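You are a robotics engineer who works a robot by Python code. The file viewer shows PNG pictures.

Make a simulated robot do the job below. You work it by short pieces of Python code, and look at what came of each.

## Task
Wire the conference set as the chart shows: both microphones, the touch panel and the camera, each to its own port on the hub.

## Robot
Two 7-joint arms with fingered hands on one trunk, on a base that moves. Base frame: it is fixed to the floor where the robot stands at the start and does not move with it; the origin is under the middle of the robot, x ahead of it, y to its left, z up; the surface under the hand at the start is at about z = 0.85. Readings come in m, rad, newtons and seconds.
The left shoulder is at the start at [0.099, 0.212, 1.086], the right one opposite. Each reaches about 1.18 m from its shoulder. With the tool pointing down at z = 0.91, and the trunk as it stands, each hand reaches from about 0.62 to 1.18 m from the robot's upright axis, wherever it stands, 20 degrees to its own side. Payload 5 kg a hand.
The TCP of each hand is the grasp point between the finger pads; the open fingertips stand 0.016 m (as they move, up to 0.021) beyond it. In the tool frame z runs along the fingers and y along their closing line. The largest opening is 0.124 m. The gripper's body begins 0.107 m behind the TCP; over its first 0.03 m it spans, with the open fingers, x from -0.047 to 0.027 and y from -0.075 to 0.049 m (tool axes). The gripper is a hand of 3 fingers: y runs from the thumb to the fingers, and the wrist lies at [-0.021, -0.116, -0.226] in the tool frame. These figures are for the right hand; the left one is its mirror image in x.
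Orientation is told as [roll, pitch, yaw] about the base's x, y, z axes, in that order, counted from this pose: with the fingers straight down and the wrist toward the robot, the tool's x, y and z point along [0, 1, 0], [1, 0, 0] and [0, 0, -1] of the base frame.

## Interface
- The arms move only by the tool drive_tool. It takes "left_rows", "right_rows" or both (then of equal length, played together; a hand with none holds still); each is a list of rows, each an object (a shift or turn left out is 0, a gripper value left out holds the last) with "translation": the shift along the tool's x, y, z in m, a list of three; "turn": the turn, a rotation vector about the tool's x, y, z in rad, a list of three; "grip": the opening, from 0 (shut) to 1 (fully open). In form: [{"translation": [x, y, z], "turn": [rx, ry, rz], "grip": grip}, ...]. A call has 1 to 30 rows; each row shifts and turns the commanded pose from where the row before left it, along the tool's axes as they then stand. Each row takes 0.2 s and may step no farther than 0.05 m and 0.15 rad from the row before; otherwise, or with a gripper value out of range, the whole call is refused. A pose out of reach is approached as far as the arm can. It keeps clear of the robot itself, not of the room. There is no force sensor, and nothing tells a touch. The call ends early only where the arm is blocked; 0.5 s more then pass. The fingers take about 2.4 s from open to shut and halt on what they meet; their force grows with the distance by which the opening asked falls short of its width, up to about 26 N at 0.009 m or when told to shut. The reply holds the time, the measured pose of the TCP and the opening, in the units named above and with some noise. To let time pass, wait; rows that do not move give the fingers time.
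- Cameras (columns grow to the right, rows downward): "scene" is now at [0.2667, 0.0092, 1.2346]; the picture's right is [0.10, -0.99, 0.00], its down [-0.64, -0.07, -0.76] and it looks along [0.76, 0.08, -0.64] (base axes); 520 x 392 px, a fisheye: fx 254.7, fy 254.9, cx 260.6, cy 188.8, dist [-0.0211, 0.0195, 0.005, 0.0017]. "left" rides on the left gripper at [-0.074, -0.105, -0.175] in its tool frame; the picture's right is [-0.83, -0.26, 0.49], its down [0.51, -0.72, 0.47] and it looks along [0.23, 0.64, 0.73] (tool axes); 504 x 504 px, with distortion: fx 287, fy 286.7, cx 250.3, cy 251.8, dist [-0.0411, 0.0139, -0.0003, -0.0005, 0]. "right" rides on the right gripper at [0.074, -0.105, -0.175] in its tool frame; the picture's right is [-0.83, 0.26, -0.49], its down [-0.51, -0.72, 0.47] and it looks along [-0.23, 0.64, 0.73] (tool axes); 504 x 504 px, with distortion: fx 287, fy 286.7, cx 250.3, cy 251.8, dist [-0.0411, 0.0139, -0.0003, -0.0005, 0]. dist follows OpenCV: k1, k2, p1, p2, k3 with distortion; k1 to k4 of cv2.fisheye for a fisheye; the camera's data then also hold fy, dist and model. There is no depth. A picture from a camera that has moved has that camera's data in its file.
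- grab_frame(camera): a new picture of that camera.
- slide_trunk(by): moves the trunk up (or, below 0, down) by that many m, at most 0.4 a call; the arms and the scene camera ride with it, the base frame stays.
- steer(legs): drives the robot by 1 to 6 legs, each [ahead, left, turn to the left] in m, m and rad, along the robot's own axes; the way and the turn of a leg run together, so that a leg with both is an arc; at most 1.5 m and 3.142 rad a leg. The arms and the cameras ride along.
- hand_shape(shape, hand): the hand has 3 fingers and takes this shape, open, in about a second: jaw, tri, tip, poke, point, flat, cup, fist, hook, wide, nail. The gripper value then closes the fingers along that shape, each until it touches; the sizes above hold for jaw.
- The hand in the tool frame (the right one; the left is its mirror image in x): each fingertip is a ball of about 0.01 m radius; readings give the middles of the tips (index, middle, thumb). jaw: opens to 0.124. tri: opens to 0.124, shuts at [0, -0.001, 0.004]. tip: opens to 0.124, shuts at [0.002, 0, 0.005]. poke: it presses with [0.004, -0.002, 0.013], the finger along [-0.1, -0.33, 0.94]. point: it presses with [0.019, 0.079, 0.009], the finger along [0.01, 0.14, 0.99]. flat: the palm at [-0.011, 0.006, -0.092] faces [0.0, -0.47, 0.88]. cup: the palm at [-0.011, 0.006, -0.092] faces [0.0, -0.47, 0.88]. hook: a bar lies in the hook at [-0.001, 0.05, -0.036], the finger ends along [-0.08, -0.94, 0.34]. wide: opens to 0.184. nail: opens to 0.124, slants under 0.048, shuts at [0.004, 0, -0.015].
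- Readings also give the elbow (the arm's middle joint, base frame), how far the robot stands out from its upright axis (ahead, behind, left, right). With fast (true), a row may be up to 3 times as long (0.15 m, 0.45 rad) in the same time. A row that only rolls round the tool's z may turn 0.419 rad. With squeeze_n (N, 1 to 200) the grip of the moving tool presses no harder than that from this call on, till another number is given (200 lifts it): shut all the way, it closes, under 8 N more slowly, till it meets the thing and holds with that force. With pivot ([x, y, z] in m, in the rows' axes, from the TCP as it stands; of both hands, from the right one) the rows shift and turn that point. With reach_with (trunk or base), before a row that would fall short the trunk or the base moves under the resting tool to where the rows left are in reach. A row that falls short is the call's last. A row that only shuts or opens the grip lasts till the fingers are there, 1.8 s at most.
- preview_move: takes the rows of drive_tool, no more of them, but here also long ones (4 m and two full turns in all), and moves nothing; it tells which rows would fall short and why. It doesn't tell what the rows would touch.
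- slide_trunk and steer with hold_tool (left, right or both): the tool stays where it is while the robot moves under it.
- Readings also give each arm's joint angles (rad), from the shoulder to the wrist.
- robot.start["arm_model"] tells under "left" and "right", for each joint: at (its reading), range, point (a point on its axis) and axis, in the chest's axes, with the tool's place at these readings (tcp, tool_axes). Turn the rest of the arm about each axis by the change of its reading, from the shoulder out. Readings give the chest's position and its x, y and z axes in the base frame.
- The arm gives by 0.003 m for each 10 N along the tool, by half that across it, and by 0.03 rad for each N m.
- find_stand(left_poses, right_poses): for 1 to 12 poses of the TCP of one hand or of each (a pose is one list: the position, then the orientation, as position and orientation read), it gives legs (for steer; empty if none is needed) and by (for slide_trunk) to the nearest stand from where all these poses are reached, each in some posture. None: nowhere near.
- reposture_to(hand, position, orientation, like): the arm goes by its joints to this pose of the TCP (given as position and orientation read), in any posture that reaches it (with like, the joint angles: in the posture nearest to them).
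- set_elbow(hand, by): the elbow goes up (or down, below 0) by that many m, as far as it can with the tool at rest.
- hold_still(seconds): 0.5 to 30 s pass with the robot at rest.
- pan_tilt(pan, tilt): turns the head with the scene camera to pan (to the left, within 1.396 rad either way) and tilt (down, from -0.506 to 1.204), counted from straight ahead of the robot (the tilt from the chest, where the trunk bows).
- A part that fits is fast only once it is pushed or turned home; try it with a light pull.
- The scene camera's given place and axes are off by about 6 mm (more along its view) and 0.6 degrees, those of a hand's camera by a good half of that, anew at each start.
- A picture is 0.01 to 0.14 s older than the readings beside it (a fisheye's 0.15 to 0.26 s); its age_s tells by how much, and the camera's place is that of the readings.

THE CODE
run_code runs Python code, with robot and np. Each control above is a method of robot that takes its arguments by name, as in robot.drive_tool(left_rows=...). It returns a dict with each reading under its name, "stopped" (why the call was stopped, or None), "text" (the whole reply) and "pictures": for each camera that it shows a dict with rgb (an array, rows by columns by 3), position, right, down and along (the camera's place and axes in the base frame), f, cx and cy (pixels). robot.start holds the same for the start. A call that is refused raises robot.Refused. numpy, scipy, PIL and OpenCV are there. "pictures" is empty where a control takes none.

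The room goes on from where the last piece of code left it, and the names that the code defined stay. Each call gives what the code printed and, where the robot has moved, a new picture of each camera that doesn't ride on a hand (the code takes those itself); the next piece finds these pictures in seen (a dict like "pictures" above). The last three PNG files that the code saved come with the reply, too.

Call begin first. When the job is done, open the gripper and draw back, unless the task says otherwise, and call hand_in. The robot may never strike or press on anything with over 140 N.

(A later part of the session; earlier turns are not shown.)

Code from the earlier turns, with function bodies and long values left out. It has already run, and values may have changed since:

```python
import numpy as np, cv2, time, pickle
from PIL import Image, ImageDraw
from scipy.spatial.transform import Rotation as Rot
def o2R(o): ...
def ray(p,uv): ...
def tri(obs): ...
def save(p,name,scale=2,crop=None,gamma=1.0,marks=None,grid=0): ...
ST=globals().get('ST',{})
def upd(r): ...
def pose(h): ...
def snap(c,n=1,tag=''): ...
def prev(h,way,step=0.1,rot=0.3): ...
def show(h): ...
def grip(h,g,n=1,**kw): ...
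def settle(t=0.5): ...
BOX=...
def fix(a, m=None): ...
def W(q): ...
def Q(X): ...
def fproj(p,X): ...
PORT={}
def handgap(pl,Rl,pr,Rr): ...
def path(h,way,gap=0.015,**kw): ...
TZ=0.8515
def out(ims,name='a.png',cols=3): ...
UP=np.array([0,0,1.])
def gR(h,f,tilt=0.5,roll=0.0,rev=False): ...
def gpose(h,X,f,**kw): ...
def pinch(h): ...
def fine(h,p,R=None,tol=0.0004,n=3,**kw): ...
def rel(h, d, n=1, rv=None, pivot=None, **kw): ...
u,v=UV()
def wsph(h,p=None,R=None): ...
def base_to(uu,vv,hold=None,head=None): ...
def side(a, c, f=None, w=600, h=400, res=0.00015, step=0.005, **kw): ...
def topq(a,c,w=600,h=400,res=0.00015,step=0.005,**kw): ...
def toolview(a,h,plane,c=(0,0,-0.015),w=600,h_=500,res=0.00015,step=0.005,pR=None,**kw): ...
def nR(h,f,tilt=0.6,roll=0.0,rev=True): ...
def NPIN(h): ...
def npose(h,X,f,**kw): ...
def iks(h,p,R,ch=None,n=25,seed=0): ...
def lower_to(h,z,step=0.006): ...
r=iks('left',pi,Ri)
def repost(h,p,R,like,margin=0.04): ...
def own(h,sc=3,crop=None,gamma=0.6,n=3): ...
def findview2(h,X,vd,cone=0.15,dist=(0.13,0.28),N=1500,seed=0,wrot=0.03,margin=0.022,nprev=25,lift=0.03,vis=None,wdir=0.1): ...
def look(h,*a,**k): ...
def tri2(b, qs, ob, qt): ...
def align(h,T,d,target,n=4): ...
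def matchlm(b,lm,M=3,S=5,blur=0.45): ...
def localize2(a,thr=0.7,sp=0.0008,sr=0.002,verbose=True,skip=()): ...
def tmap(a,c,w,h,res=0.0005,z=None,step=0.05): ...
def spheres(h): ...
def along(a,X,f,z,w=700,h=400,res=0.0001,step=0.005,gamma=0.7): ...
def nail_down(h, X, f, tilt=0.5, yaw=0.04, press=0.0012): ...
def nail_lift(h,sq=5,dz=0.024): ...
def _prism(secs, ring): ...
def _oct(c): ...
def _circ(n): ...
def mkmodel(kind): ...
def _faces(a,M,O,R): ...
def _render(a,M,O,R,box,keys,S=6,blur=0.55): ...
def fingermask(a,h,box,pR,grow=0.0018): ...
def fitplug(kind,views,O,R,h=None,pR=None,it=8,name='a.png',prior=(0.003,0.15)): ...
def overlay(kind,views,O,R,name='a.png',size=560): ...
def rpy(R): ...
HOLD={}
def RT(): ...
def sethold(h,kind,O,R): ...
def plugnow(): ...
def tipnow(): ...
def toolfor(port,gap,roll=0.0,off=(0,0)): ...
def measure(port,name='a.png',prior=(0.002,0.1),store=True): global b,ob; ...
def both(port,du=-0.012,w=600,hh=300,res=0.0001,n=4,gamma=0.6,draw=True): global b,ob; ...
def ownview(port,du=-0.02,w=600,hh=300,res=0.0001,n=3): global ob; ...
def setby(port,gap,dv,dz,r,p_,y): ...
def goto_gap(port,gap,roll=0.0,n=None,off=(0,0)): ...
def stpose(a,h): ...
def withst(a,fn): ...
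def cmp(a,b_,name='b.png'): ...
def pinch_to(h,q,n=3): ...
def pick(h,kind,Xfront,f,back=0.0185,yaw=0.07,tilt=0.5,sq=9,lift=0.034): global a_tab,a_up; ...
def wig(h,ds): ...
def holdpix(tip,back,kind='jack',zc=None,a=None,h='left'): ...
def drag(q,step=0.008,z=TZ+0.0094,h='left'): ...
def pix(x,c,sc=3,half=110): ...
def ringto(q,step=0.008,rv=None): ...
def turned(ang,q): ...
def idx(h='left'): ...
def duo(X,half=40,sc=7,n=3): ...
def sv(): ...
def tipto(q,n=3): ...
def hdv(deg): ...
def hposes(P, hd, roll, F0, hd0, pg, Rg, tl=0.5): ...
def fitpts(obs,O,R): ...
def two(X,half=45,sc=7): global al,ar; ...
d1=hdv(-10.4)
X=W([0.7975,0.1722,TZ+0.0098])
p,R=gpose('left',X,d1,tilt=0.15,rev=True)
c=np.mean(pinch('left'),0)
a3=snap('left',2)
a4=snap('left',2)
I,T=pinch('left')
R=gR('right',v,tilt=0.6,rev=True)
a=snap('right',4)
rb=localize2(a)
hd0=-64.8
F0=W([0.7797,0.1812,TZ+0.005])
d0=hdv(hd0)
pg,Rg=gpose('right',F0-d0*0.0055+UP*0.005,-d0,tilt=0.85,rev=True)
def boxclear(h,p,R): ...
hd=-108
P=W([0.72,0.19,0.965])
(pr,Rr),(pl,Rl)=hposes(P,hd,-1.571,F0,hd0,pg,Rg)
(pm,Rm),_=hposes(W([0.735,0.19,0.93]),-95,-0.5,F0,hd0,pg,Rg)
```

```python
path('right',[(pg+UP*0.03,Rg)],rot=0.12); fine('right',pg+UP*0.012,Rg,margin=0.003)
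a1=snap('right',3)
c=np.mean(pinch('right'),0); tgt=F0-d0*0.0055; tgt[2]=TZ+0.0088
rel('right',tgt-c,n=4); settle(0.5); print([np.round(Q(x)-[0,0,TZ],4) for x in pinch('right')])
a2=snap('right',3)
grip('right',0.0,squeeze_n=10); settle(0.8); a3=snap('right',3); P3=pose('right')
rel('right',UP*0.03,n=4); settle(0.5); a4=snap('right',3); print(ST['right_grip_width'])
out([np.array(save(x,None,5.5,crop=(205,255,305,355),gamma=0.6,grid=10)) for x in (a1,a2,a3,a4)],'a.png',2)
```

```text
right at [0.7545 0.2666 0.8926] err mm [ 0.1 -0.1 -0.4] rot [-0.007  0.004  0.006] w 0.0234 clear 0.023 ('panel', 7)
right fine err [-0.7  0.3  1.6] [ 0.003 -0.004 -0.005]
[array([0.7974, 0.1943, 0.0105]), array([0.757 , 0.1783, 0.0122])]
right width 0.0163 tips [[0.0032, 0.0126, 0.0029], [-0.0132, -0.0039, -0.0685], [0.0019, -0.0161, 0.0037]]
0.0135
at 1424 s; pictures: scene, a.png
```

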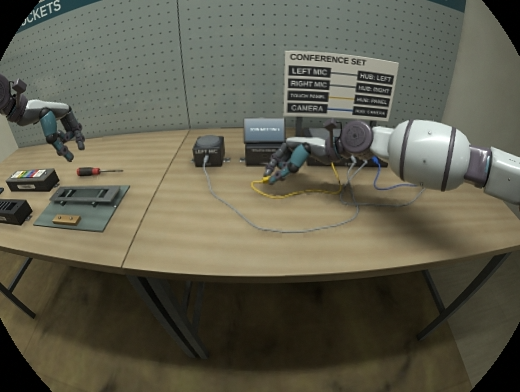

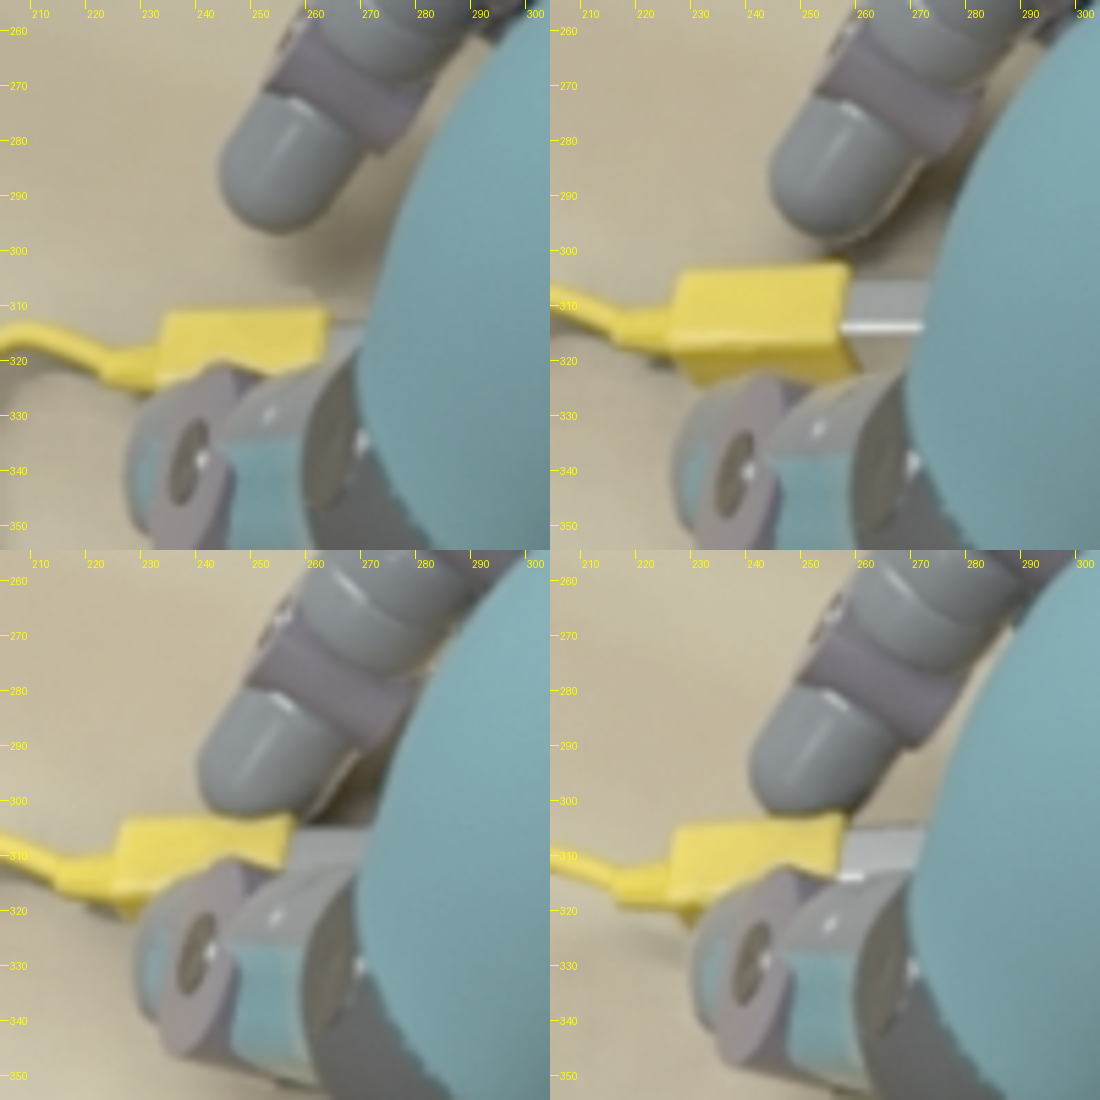

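```python
grip('right',0.0,squeeze_n=10); settle(0.5)
pg,Rg=P3
(pr,Rr),(pl,Rl)=hposes(P,hd,-1.571,F0,hd0,pg,Rg)
(pm,Rm),_=hposes(W([0.735,0.19,0.93]),-95,-0.5,F0,hd0,pg,Rg)
path('right',[(pm,Rm),(pr,Rr)],step=0.015,rot=0.1); settle(0.5); show('right')
grip('left',0.27)
d=hdv(hd); zl=Rl[:,2]
path('left',[(pl-zl*0.11,Rl),(pl-zl*0.05,Rl)],rot=0.12); settle(0.5)
al=fix(snap('left',4)); ar=fix(snap('right',4))
out([np.array(save(x,None,1.4,gamma=0.7)) for x in (al,ar)],'b.png')
ims=[]
for x in (al,ar):
    uv=fproj(x,P-d*0.008).astype(int); ims.append(np.array(save(x,None,7,crop=(uv[0]-45,uv[1]-45,uv[0]+45,uv[1]+45),gamma=0.7,grid=10,marks=[fproj(x,P)]))); print(uv-45)
out(ims,'a.png')
```

```text
right width 0.0135 tips [[0.0028, 0.013, 0.0053], [-0.0128, -0.0029, -0.0677], [0.0012, -0.0155, 0.0028]]
right at [0.7025 0.267  0.9651] err mm [ 0.5 -0.6 -0.9] rot [-0.003  0.003  0.   ] w 0.0115 clear 0.027 ('panel', 7)
right p [0.7026 0.2669 0.9649] o [-0.904, 1.455, -1.96] w 0.0115 q [-0.812, 2.478, 1.297, 1.398, 2.592, -1.297, 1.719] elb [0.4746, -0.2169, 1.164] t 1429.6
left width 0.0312 tips [[-0.0018, 0.0259, 0.0049], [0.0123, -0.0042, -0.0574], [0.0, -0.0267, 0.0034]]
left at [0.6998 0.3163 1.0112] err mm [-1.1  2.9 -0.5] rot [-0.     0.001  0.002] w 0.0315 clear 0.108 ('panel', 4)
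[245 278]
[202 269]
at 1434 s; pictures: scene, b.png, a.png
```

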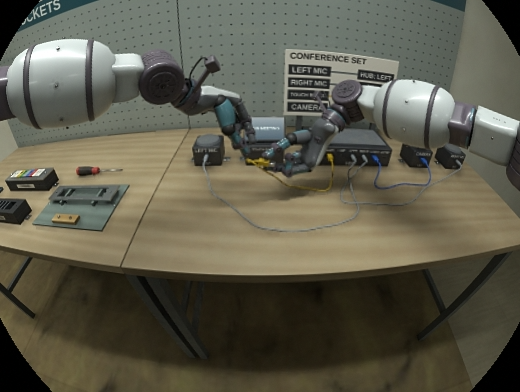

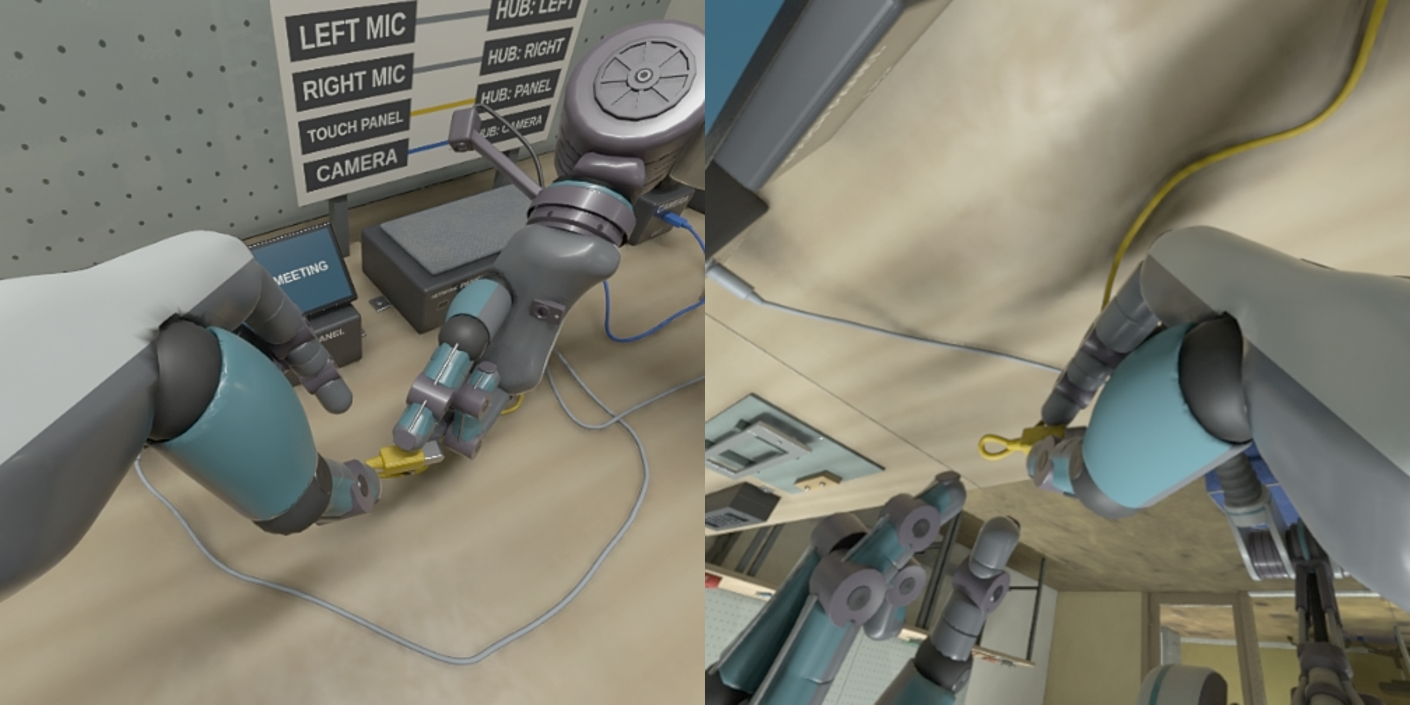

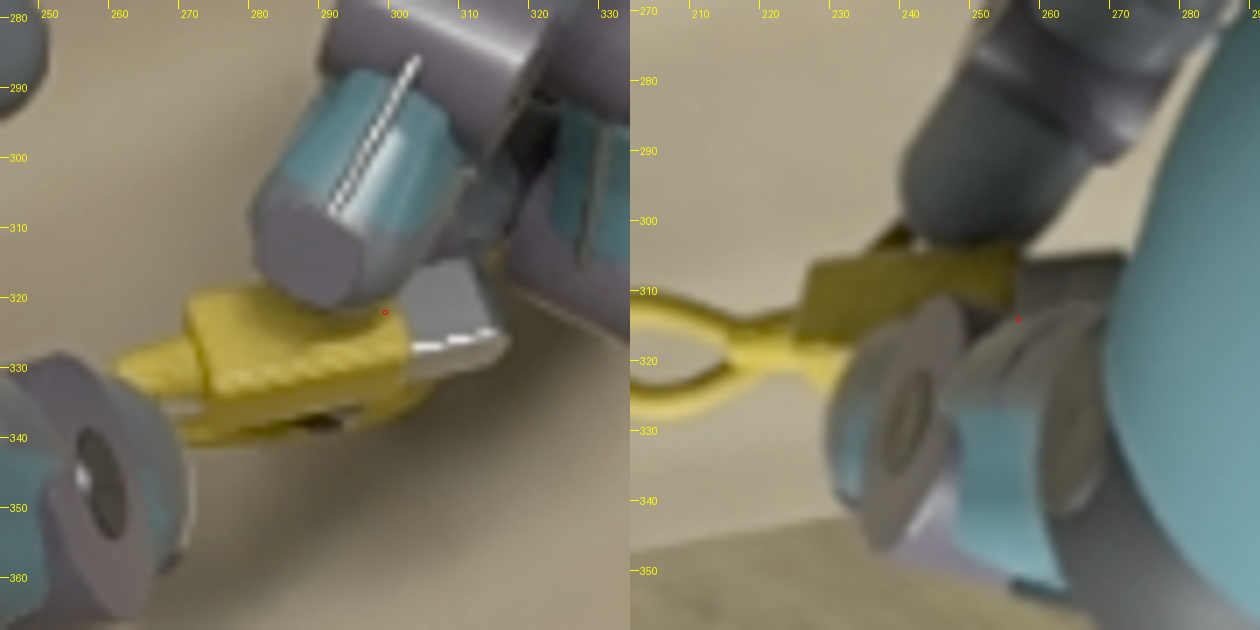

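```python
Rp0=np.c_[d,np.cross(UP,d),UP]
obs=[([-0.0247,0.0064,0.0057],al,[271.5,320]),([-0.0247,-0.0064,0.0057],al,[275,332.7]),([-0.0003,-0.0064,0.0057],al,[302.5,327]),
     ([0.011,0.00585,0.004],al,[311,314]),([0.011,-0.00585,0.004],al,[315.7,325]),
     ([-0.0247,0.0064,-0.0057],ar,[227.5,305.7]),([-0.0003,0.0064,-0.0057],ar,[257.5,303]),([-0.0247,0.0064,0.0057],ar,[224.7,317.7]),([-0.0247,-0.0064,0.0057],ar,[230,324.5])]
O,Rp=fitpts(obs,P,Rp0); print(np.round((Q(O)-Q(P))*1e3,1),np.round(rpy(Rp),3),np.radians(hd))
overlay('rj',[al,ar],O,Rp,'a.png')
s=fix(snap('scene',4)); uv=fproj(s,O).astype(int); save(s,'b.png',12,crop=(uv[0]-40,uv[1]-30,uv[0]+50,uv[1]+45),gamma=0.7)
c1=np.array([[270,340],[280,340],[290,339],[298,337],[304,333.5]]); c2=np.array([[203,325],[210,324],[216,321],[226,313],[236,303.5],[241,300],[250,290]])
s_=np.linspace(0,len(c2)-1,200); c2f=np.c_[np.interp(s_,range(len(c2)),c2[:,0]),np.interp(s_,range(len(c2)),c2[:,1])]; D2=ray(ar,c2f)
for q in c1:
    dd=ray(al,q.astype(float)); n=np.cross(dd,D2); dist=np.abs(n@(ar['position']-al['position']))/np.linalg.norm(n,axis=1); k=dist.argmin()
    X,_=tri([(al,q.astype(float)),(ar,c2f[k])]); print(np.round(Rp.T@(X-O)*1e3),k,round(dist[k],4))
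```

```text
res [ 0.2 -0.4  0.1  0.2  0.5  0.4  0.1 -0.4 -0.3  0.3  0.1 -1.2 -0.7  0.3 -0.4 -0.4  0.5  1.2]
[-1.7 -0.2 -0.7] [-0.007 -0.017 -1.867] -1.8849555921538759
[-29.  -5.  -8.] 109 0.0
[-19.  -4. -16.] 164 0.0
[-10.  -1. -23.] 199 0.0025
[ -6.   0. -22.] 199 0.0095
[ -2.   3. -19.] 199 0.0143
at 1434 s; pictures: a.png, b.png
```

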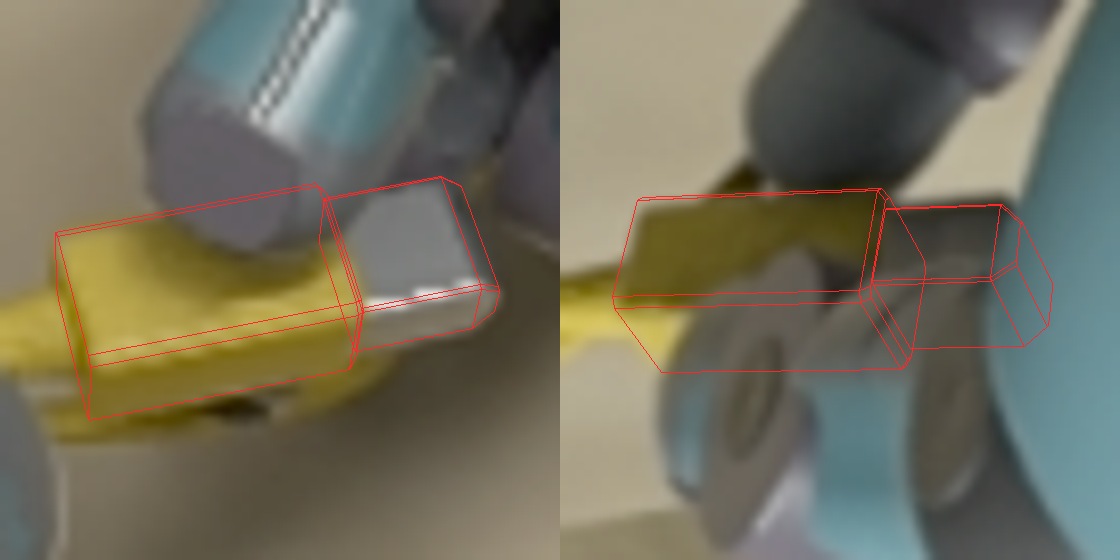

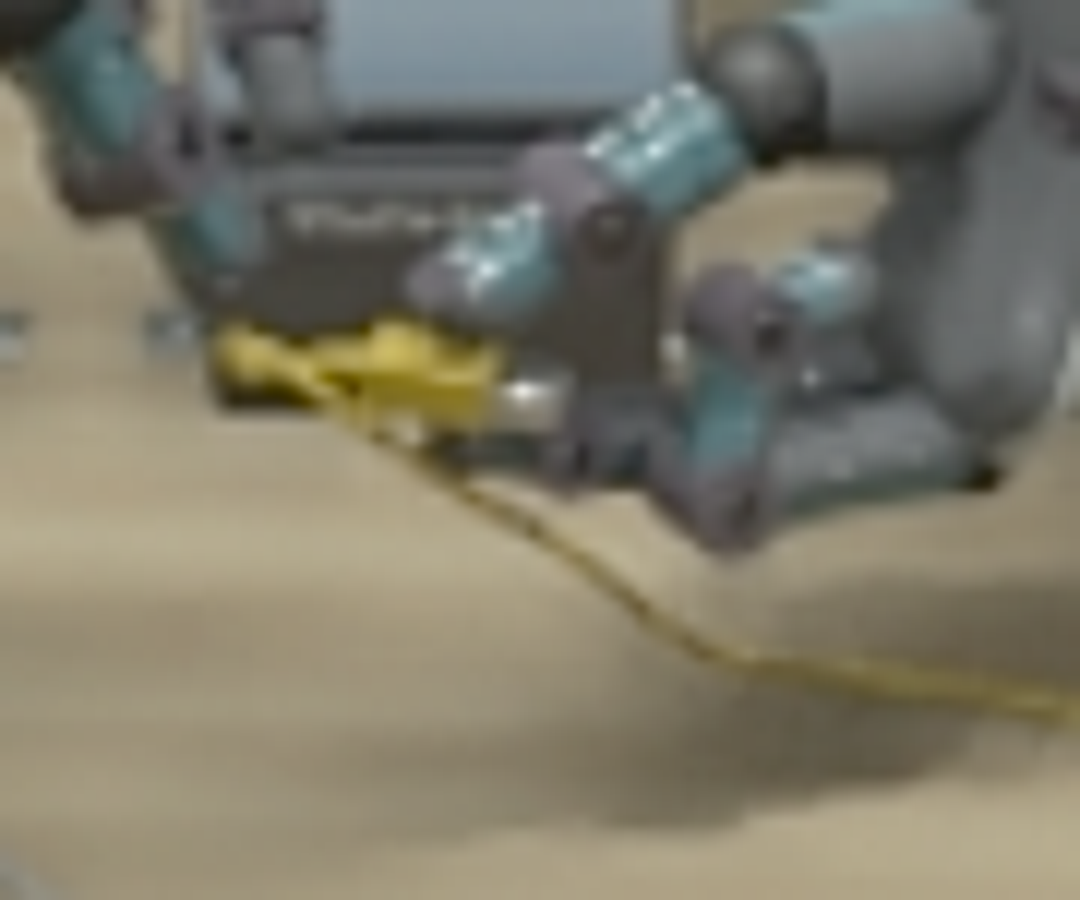

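```python
grip('left',0.21)
fx=Rp[:,0]; pl,Rl=gpose('left',O-fx*0.018+UP*0.0003,fx,tilt=0.55,roll=0.0,rev=True); zl=Rl[:,2]
print('gap',handgap(pl,Rl,*pose('right')))
path('left',[(pl-zl*0.022,Rl)],step=0.008,gap=0.002); settle(0.5)
path('left',[(pl,Rl)],step=0.005,gap=0.002); settle(0.5)
def rep(): print([np.round(Rp.T@(x-O)*1e3,1) for x in pinch('left')],[np.round(Rp.T@(x-O)*1e3,1) for x in pinch('right')],ST['left_grip_width'],ST['right_grip_width'])
rep(); settle(0.5); rep()
out(two(O-fx*0.012,sc=6),'a.png',2)
```

```text
left width 0.0273 tips [[-0.0018, 0.0206, 0.0043], [0.013, -0.0044, -0.0574], [-0.0005, -0.0211, 0.0027]]
gap 0.005071665742694933
left at [0.6989 0.2999 0.9861] err mm [ 1.  -0.8  0.6] rot [ 0.001 -0.004 -0.004] w 0.026 clear 0.103 ('panel', 4)
left at [0.6963 0.2876 0.965 ] err mm [-0.7 -1.3 -1.9] rot [ 0.001  0.004 -0.002] w 0.026 clear 0.098 ('panel', 4)
[array([-18.6,  22. ,  -1.2]), array([-16.7, -24.5,  -1.3])] [array([ -5.6,   8.1, -14.2]), array([-5.6,  8.2, 16.7])] 0.026 0.0094
[array([-18.6,  22. ,  -1.2]), array([-16.7, -24.5,  -1.3])] [array([ -5.6,   8.1, -14.2]), array([-5.6,  8.2, 16.7])] 0.026 0.0094
at 1440 s; pictures: scene, a.png
```

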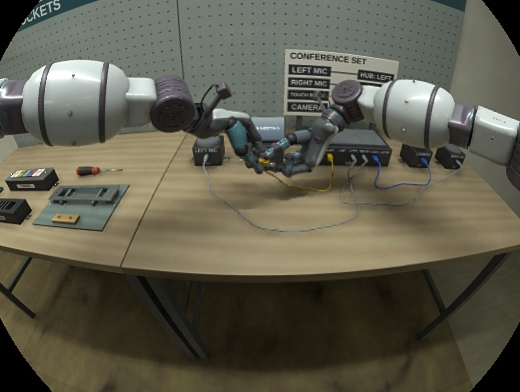

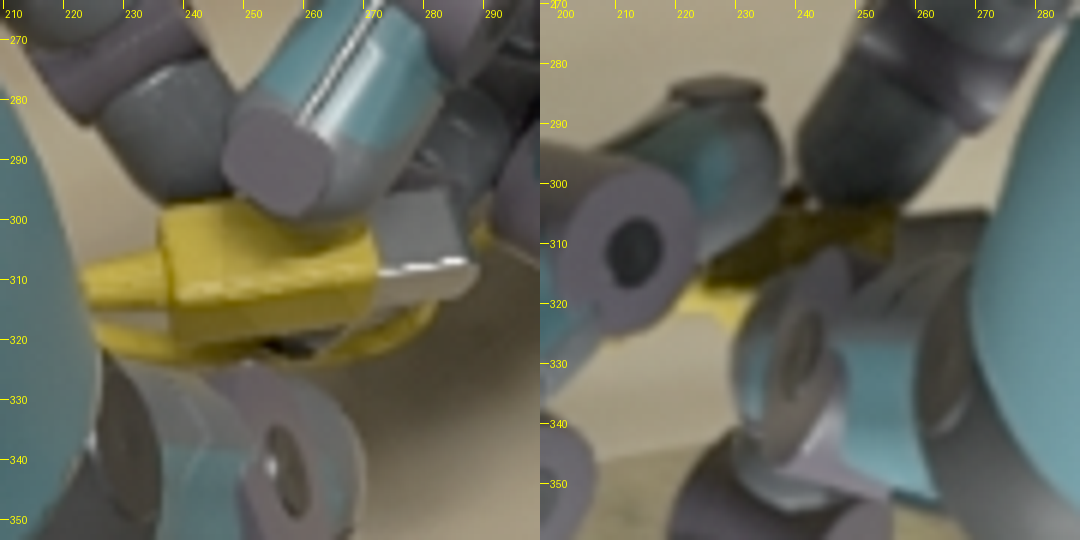

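```python
rel('left',UP*0.002+Rp[:,1]*0.0012-fx*0.0008,n=2); settle(0.5); rep()
grip('left',0.0,squeeze_n=9); settle(0.8); rep()
ims=two(O-fx*0.012,sc=6)
out(ims,'a.png',2)
```

```text
[array([-20.7,  23.1,   1.4]), array([-18.8, -23.4,   1.3])] [array([ -5.6,   8.1, -14.1]), array([-5.6,  8.2, 16.8])] 0.026 0.0094
left width 0.0087 tips [[-0.0036, 0.0132, 0.0047], [0.013, -0.0047, -0.0641], [0.0003, -0.0162, 0.0029]]
[array([-18.5,  14.2,   2. ]), array([-19.6, -15.5,   1.2])] [array([ -5.7,   7.9, -14.1]), array([-5.7,  8. , 16.8])] 0.0087 0.0097
at 1443 s; pictures: scene, a.png
```

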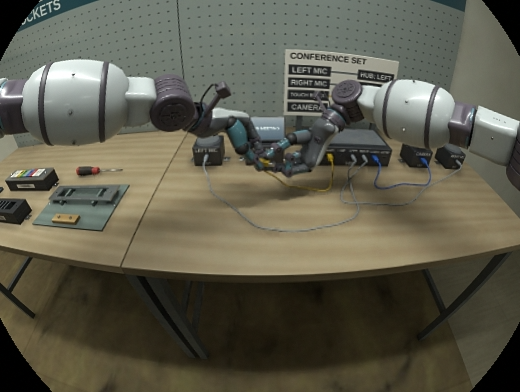

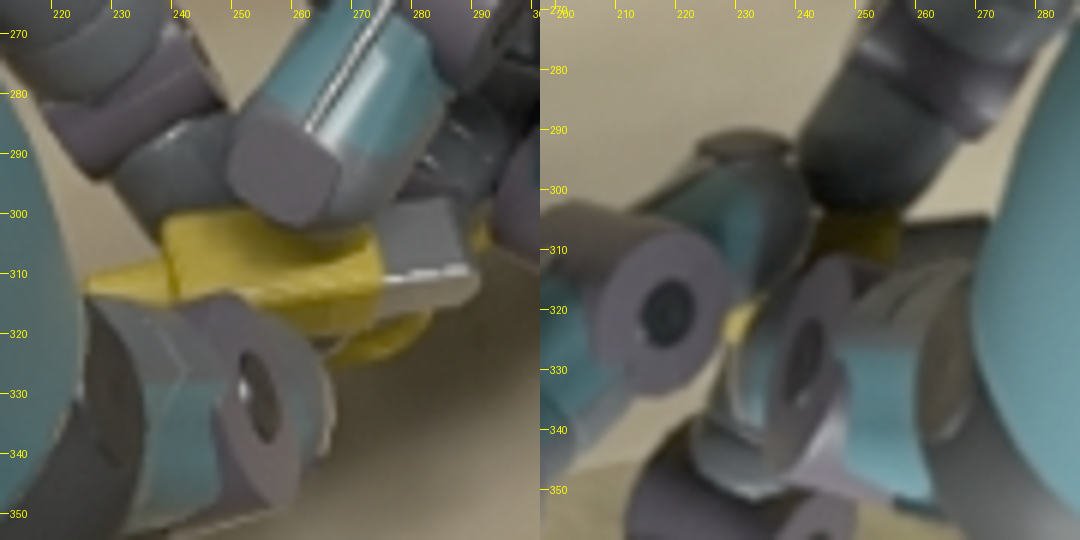

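```python
upd(robot.drive_tool(right_rows=[{'grip':0.22}])); settle(0.5)
p,R=pose('right'); rel('right',-R[:,2]*0.035+fx*0.015,n=5); settle(0.5)
rel('right',-R[:,2]*0.015+fx*0.025+UP*0.02,n=3); settle(0.5)
al=fix(snap('left',4)); ar=fix(snap('right',4))
O1,R1=fitplug('rj',[al,ar],O,Rp,'left',name='a.png',prior=(0.002,0.1))
print(np.round((Q(O1)-Q(O))*1e3,1),np.round(rpy(R1),3),ST['left_grip_width'],boxclear('right',*pose('right')))
a_ref=al
out([np.array(save(x,None,1.4,gamma=0.7)) for x in (al,ar)],'b.png')
```

```text
fit rms [13.4, 16.9] sd [0.082 0.116 0.083 0.017 0.01  0.009]
[-0.8 -0.5 -0.5] [-0.084  0.053 -1.878] 0.0087 (np.float64(0.1), 'hub', 13)
at 1448 s; pictures: scene, a.png, b.png
```

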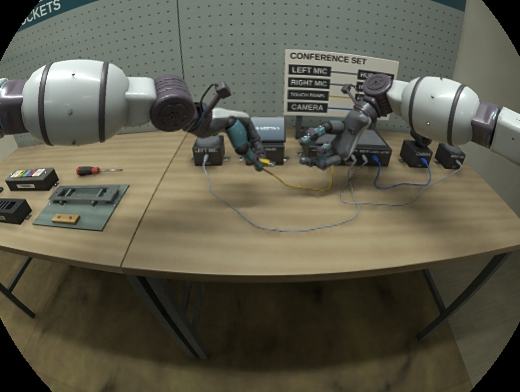

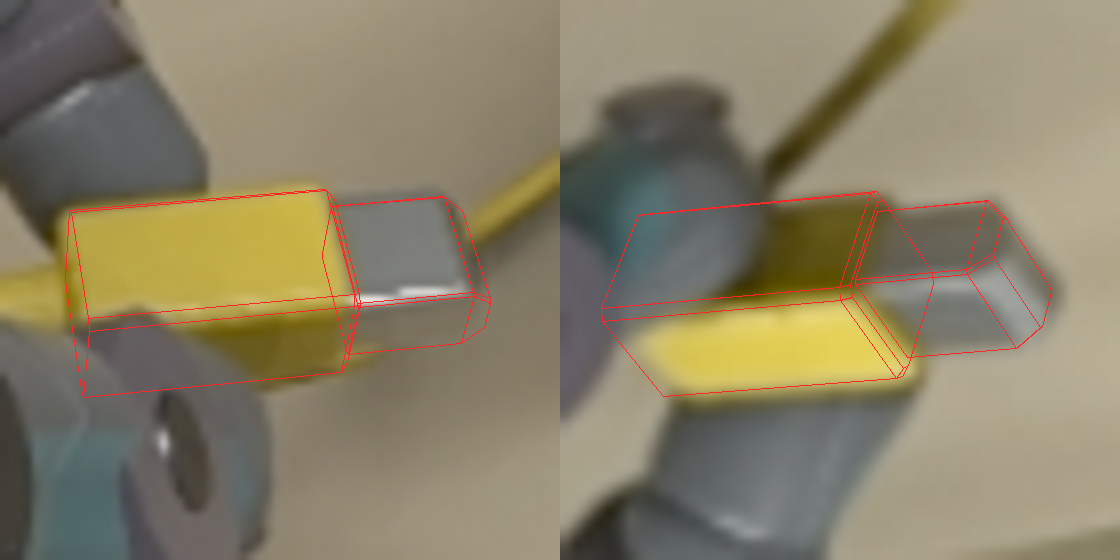

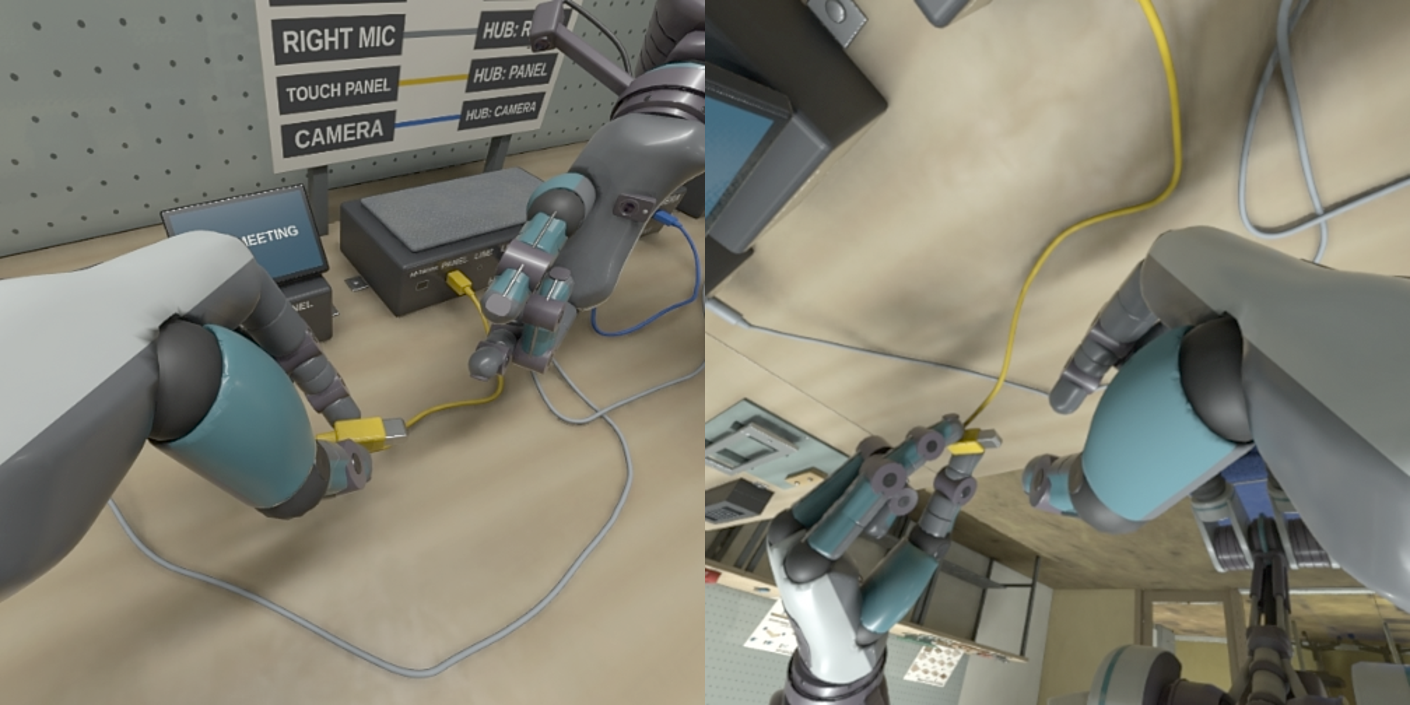

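```python
sethold('left','rj',O1,R1)
p,R=pose('right')
path('right',[(p-v*0.08+UP*0.08,R),(W([0.72,-0.12,1.12]),o2R([-0.3,0.3,-0.3])),(W([0.72,-0.18,1.12]),o2R([-0.4,-0.3,1.0]))],step=0.04,rot=0.14)
upd(robot.hand_shape(shape='fist',hand='right')); grip('right',0.0)
base_to(0.0,-0.105,hold='left')
upd(robot.pan_tilt(pan=0.3,tilt=0.65))
p0,Ra=pose('left'); c0=np.mean(pinch('left'),0)
p1,Ra1=toolfor('dpanel',0.08); p2,Ra2=toolfor('dpanel',0.03)
way=[turned(0.9,(0.75,0.205,0.955)),(p1+UP*0.025,Ra1),(p2,Ra2)]
path('left',way,step=0.02,rot=0.1); settle(0.5); show('left')
a=snap('left',3); cmp(a_ref,a); save(a,'a.png',1.6,gamma=0.7); print(boxclear('left',*toolfor('dpanel',-0.013)))
```

```text
in hand [-17.2  -3.4  15.7] [-0.809 -0.116  0.576]
right at [ 0.7366 -0.1004  1.121 ] err mm [ 1.2 -0.5  1. ] rot [-0.003 -0.003 -0.007] w 0.0298 clear 0.082 ('table', 4)
right width 0.0001 tips [[0.0081, -0.0059, -0.0686], [-0.0134, -0.0088, -0.0708], [0.0268, 0.02, -0.0227]]
base [ 0.0045 -0.1094  0.    ] 0.108
left at [0.8022 0.2897 0.8912] err mm [-0.2  0.7 -0.9] rot [0.    0.003 0.002] w 0.0082 clear 0.026 ('table', 2)
left p [0.8023 0.2896 0.891 ] o [-0.625, -0.08, 1.797] w 0.0082 q [-0.735, 2.374, 1.171, 1.881, 0.878, -1.822, 2.967] elb [0.4137, 0.4578, 1.1715] t 1470.1
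(np.float64(-0.002), 'panel', 2)
at 1470 s; pictures: scene, b.png, a.png
```

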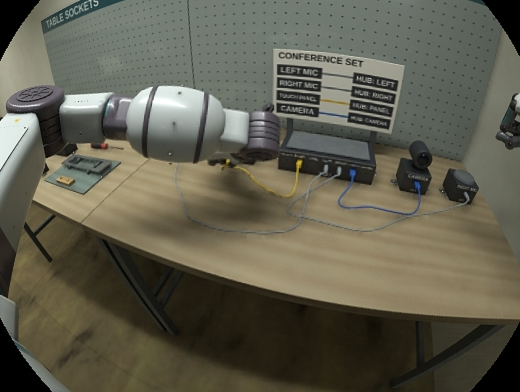

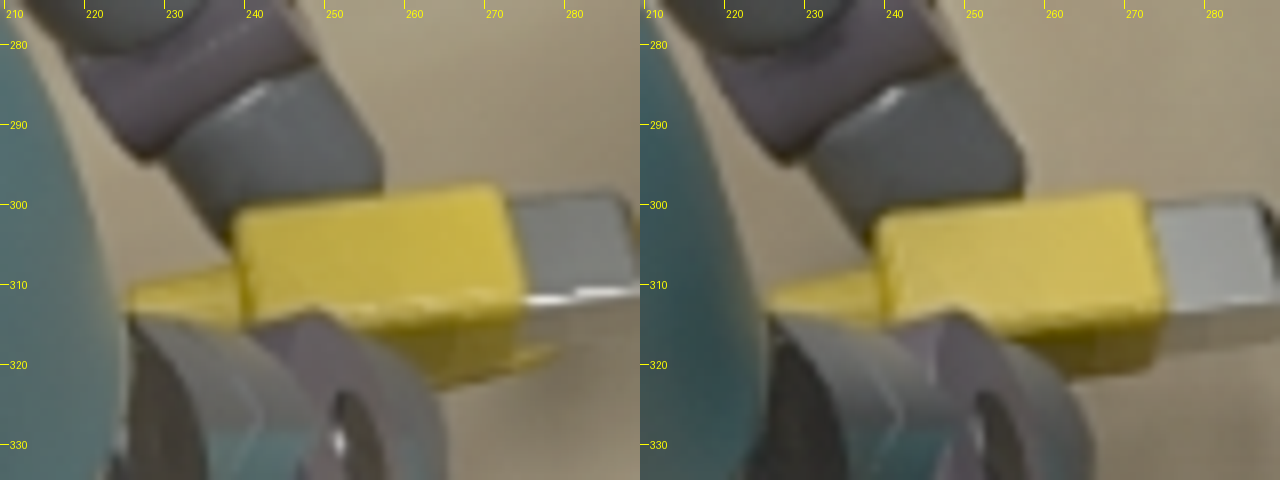

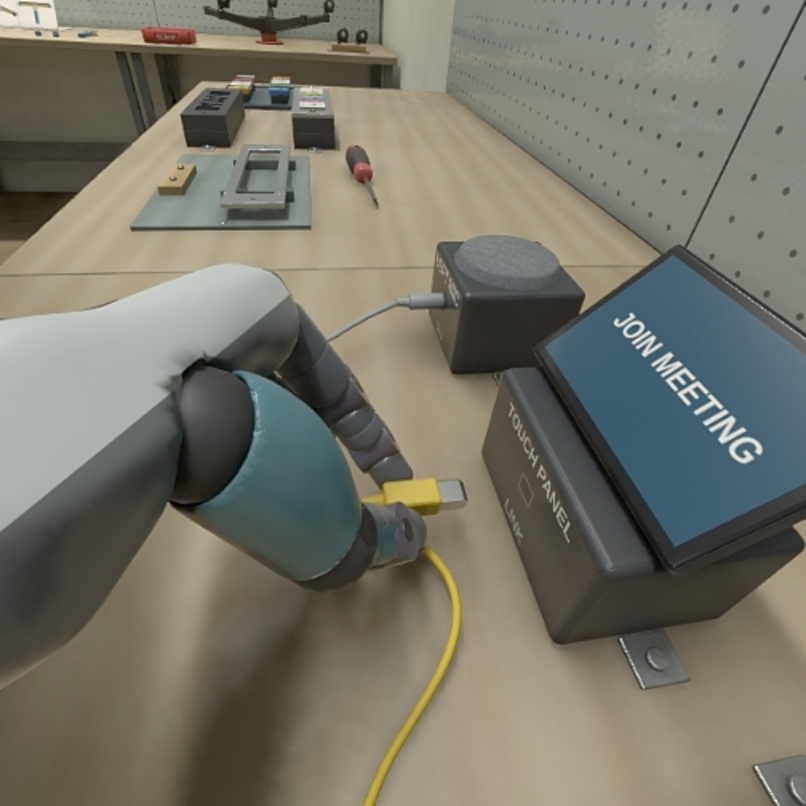

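```python
import inspect
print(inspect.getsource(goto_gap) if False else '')
show()
print(HOLD)
print(PORT['dpanel'])
r=look('right',W(PORT['dpanel'])-u*0.01,W([0.2,1,-0.24]),dist=(0.25,0.48),cone=0.09,N=4000,wdir=0.3,margin=0.02,nprev=12)
print(r)
show()
```

```text
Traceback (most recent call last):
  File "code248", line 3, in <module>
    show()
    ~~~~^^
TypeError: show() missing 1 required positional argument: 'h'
at 1470 s; pictures: none, as the robot has not moved
```

```python
show('left');show('right')
print(HOLD)
print(PORT['dpanel'])
r=look('right',W(PORT['dpanel'])-u*0.01,W([0.2,1,-0.24]),dist=(0.25,0.48),cone=0.09,N=4000,wdir=0.3,margin=0.02,nprev=12)
print(r)
show('right')
```

```text
left p [0.8023 0.2896 0.891 ] o [-0.625, -0.08, 1.797] w 0.0082 q [-0.735, 2.374, 1.171, 1.881, 0.878, -1.822, 2.967] elb [0.4137, 0.4578, 1.1715] t 1470.1
right p [ 0.8126 -0.4101  1.1209] o [-0.4, -0.297, 0.988] w 0.0001 q [-0.356, 1.794, 1.293, 1.887, 1.74, -0.806, -0.394] elb [0.3021, -0.7503, 1.1767] t 1470.1
{'h': 'left', 'kind': 'rj', 'O': array([-0.0172, -0.0034,  0.0157]), 'R': array([[-0.8089, -0.0478, -0.586 ],
       [-0.1157,  0.9901,  0.0789],
       [ 0.5764,  0.1316, -0.8065]])}
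[0.8957 0.1987 0.8892]
view d=0.395 w [ 0.26  0.94 -0.21] pix [76. 91.] p [ 0.972  -0.0703  1.0035] o [-1.   -0.57  1.66] q [-1.13  2.51  1.73  1.58  0.55 -0.15  0.09] [37, 0, 0, 0]
right at [0.9756 0.0342 1.0058] err mm [ 1.7 -2.7  2.3] rot [-0.002  0.001  0.001] w 0.0001 clear 0.049 ('chart', 3)
arm clear 0.082 [-1.098, 2.51, 1.696, 1.578, 0.464, -0.138, 0.201]
None
right p [0.976  0.0349 1.004 ] o [-1.001, -0.571, 1.665] w 0.0001 q [-1.098, 2.51, 1.696, 1.578, 0.464, -0.138, 0.201] elb [0.5601, -0.516, 1.0477] t 1474.9
at 1475 s; pictures: scene
```

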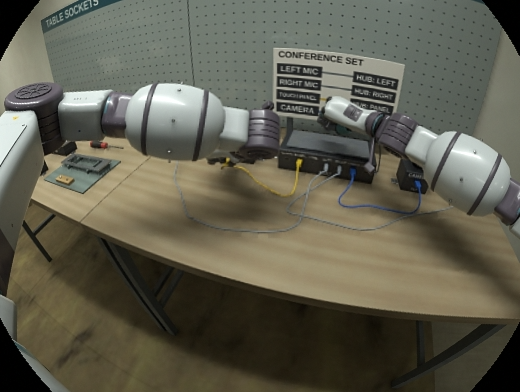

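```python
goto_gap('dpanel',0.012)
settle(0.6)
out(both('dpanel',gamma=0.7),'a.png',2)
O2,R2=measure('dpanel',name='b.png',store=False)
```

```text
nlm 20 5 tip-port by arm [-11.8   0.5   0.1] [0.001 0.004 0.002] port [895.7 198.7 889.2] w 0.0082 los [ 0.24  0.95 -0.21] [ 0.27  0.55 -0.79]
fit rms [14.6, 10.5] sd [0.071 0.139 0.164 0.012 0.012 0.009]
nlm 20 5 tip-port mm [-12.16   1.12   0.29] rpy [ 0.109 -0.014  0.016] | by arm [-11.76   0.51   0.05] [0.001 0.004 0.002]
at 1478 s; pictures: scene, a.png, b.png
```

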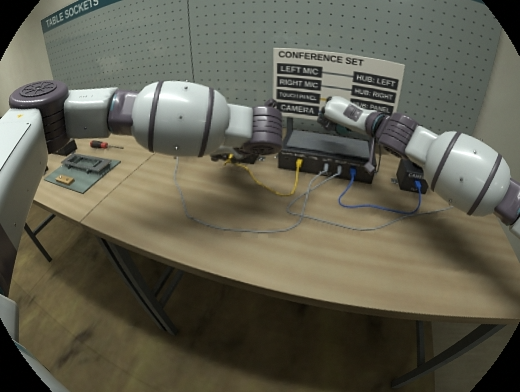

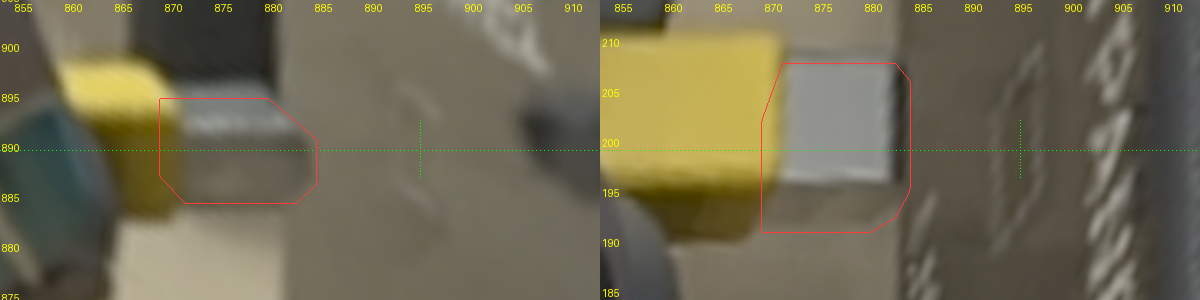

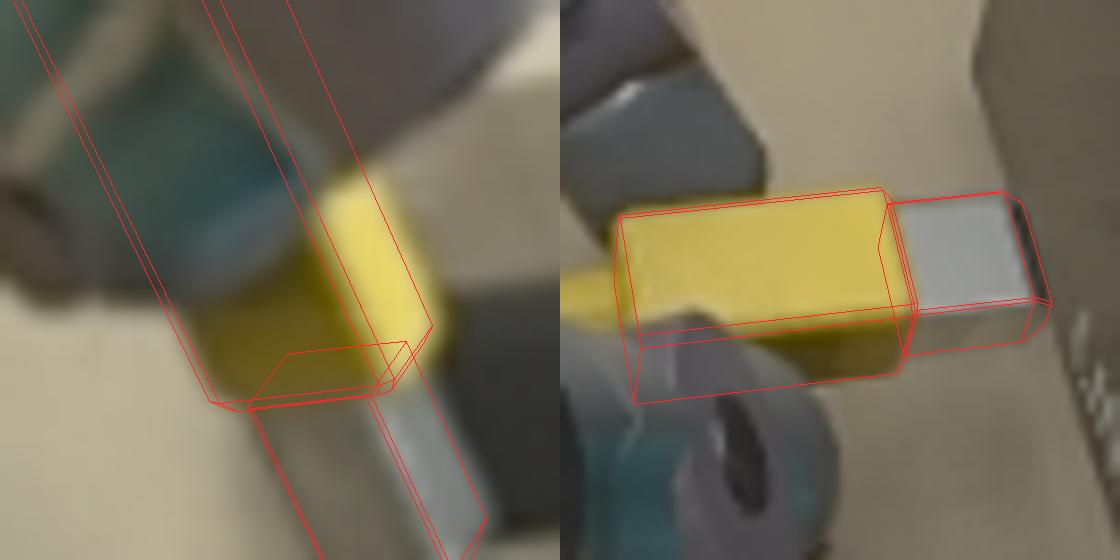

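```python
a=robot.grab_frame(camera='left')['pictures']['left'];b=robot.grab_frame(camera='right')['pictures']['right']
from PIL import Image
im=Image.new('RGB',(1500,750))
im.paste(Image.fromarray(a['rgb']).resize((750,750),Image.LANCZOS),(0,0));im.paste(Image.fromarray(b['rgb']).resize((750,750),Image.LANCZOS),(750,0));im.save('c.png')
```

```text
at 1478 s; pictures: c.png
```

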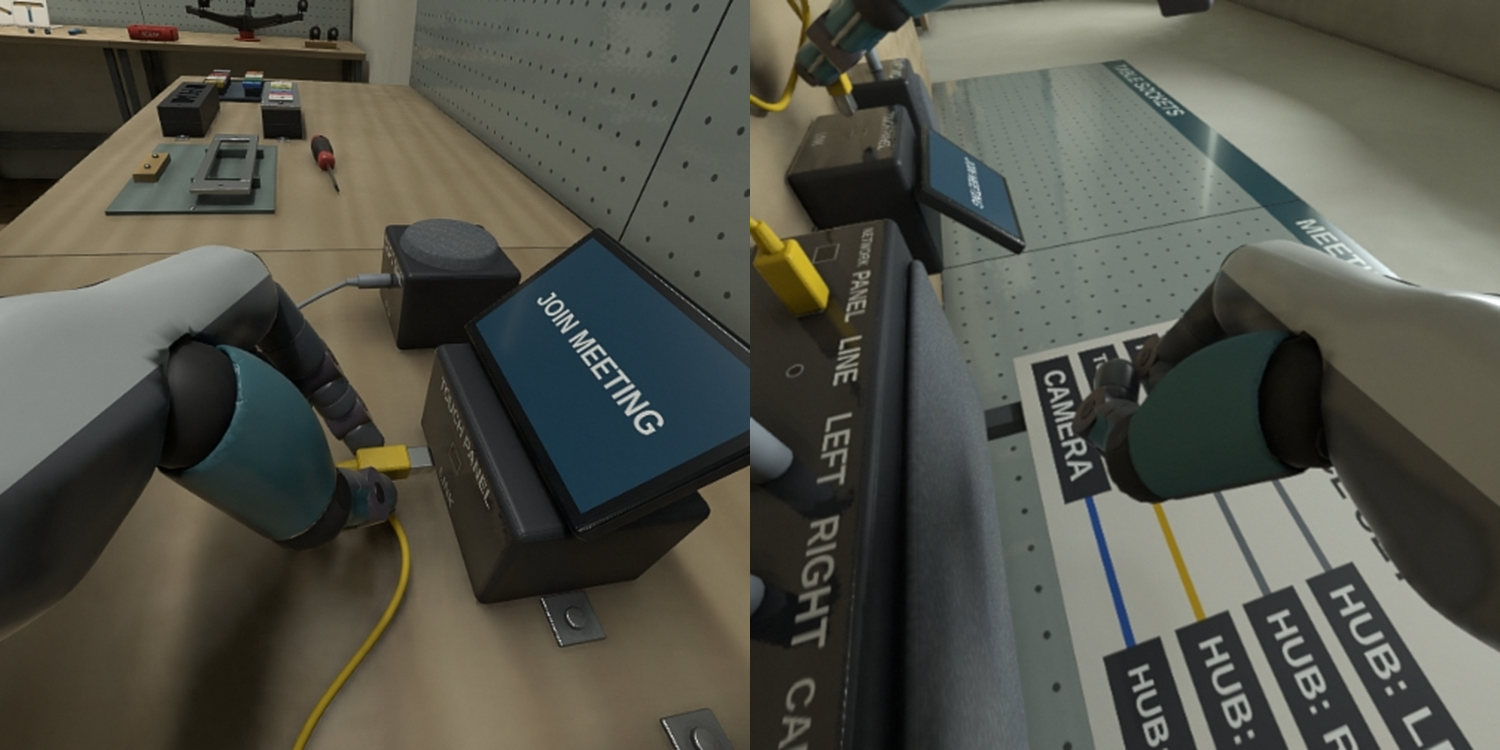

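```python
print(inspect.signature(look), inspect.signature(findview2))
Pw=W(PORT['dpanel'])
tip=O2+R2[:,0]*0.013
print(Q(tip)*1000, rpy(R2) if False else '')
Rt=np.stack([u,v,UP],1)
rv=Rot.from_matrix(Rt@R2.T).as_rotvec(); print('rv table',Rt.T@rv)
d=(Pw-u*0.007)-tip; print(Rt.T@d*1000)
rel('left',d,4,rv=rv*0.7,pivot=tip); settle(0.7)
show('left')
out(both('dpanel',gamma=0.7),'a.png',2)
O2,R2=measure('dpanel',name='b.png',store=False)
```

```text
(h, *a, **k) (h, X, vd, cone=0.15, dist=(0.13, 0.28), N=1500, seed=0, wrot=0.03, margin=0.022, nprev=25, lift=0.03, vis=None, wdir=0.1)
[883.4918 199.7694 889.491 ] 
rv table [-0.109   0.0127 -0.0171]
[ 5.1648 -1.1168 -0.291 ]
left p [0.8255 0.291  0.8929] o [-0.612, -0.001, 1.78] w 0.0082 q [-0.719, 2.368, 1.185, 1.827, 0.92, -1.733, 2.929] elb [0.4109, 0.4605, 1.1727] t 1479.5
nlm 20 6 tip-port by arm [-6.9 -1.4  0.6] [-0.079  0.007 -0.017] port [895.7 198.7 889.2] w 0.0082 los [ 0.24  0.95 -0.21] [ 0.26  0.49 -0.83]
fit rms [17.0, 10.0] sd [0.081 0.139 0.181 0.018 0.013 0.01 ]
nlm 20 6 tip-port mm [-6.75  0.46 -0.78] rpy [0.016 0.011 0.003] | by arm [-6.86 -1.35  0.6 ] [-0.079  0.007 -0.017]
at 1479 s; pictures: scene, a.png, b.png
```

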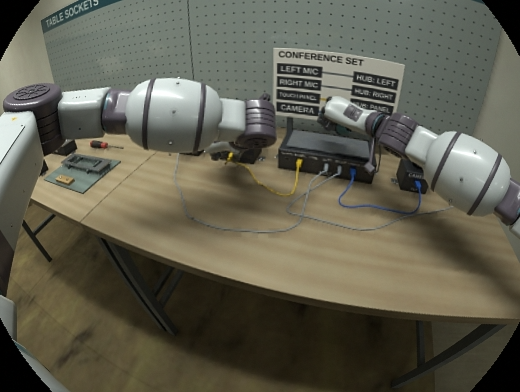

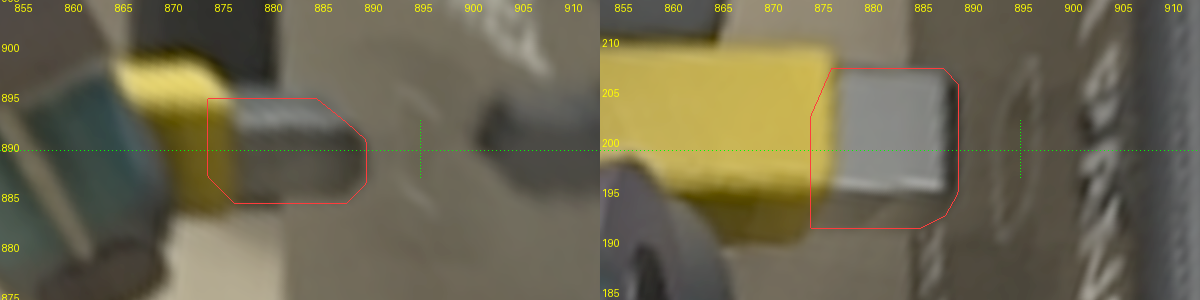

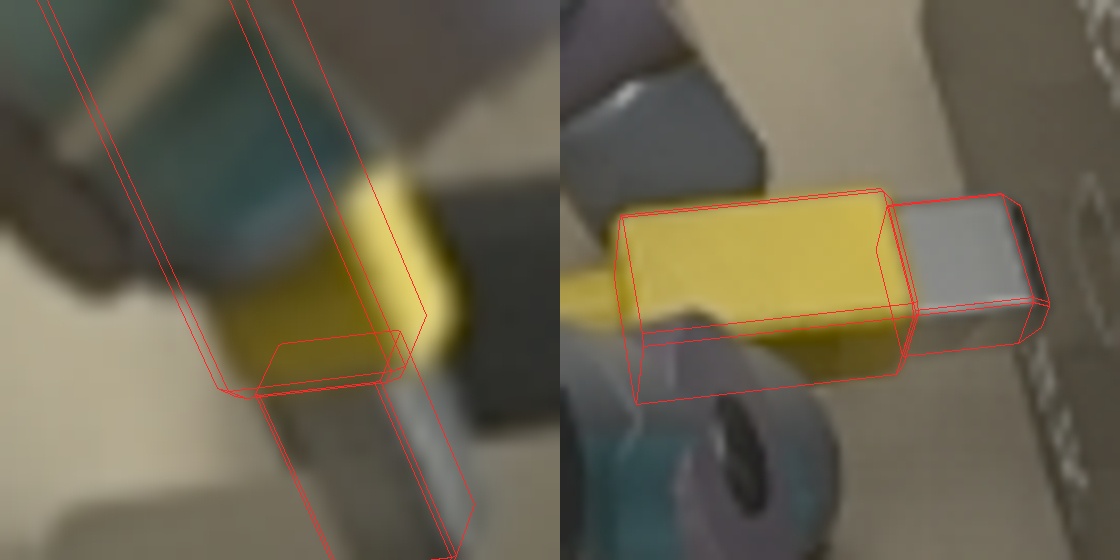

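```python
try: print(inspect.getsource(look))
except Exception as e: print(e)
X=W(PORT['dpanel'])-u*0.008
for vd,dist in (([0.2,1,-0.24],(0.2,0.33)),([0.45,1,-0.25],(0.2,0.33)),([0.3,1,-0.4],(0.18,0.32)),([0.6,1,-0.15],(0.2,0.33))):
    print(vd)
    try:
        r=findview2('right',X,W(vd),dist=dist,cone=0.12,N=4000,wdir=0.3,margin=0.02,nprev=10)
        print(r)
    except Exception as e: print('ERR',e)
```

```text
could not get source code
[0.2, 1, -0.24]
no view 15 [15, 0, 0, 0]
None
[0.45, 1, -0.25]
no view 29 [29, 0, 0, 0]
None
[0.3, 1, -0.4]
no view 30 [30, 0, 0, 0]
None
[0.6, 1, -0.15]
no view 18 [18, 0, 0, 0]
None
at 1479 s; pictures: none, as the robot has not moved
```

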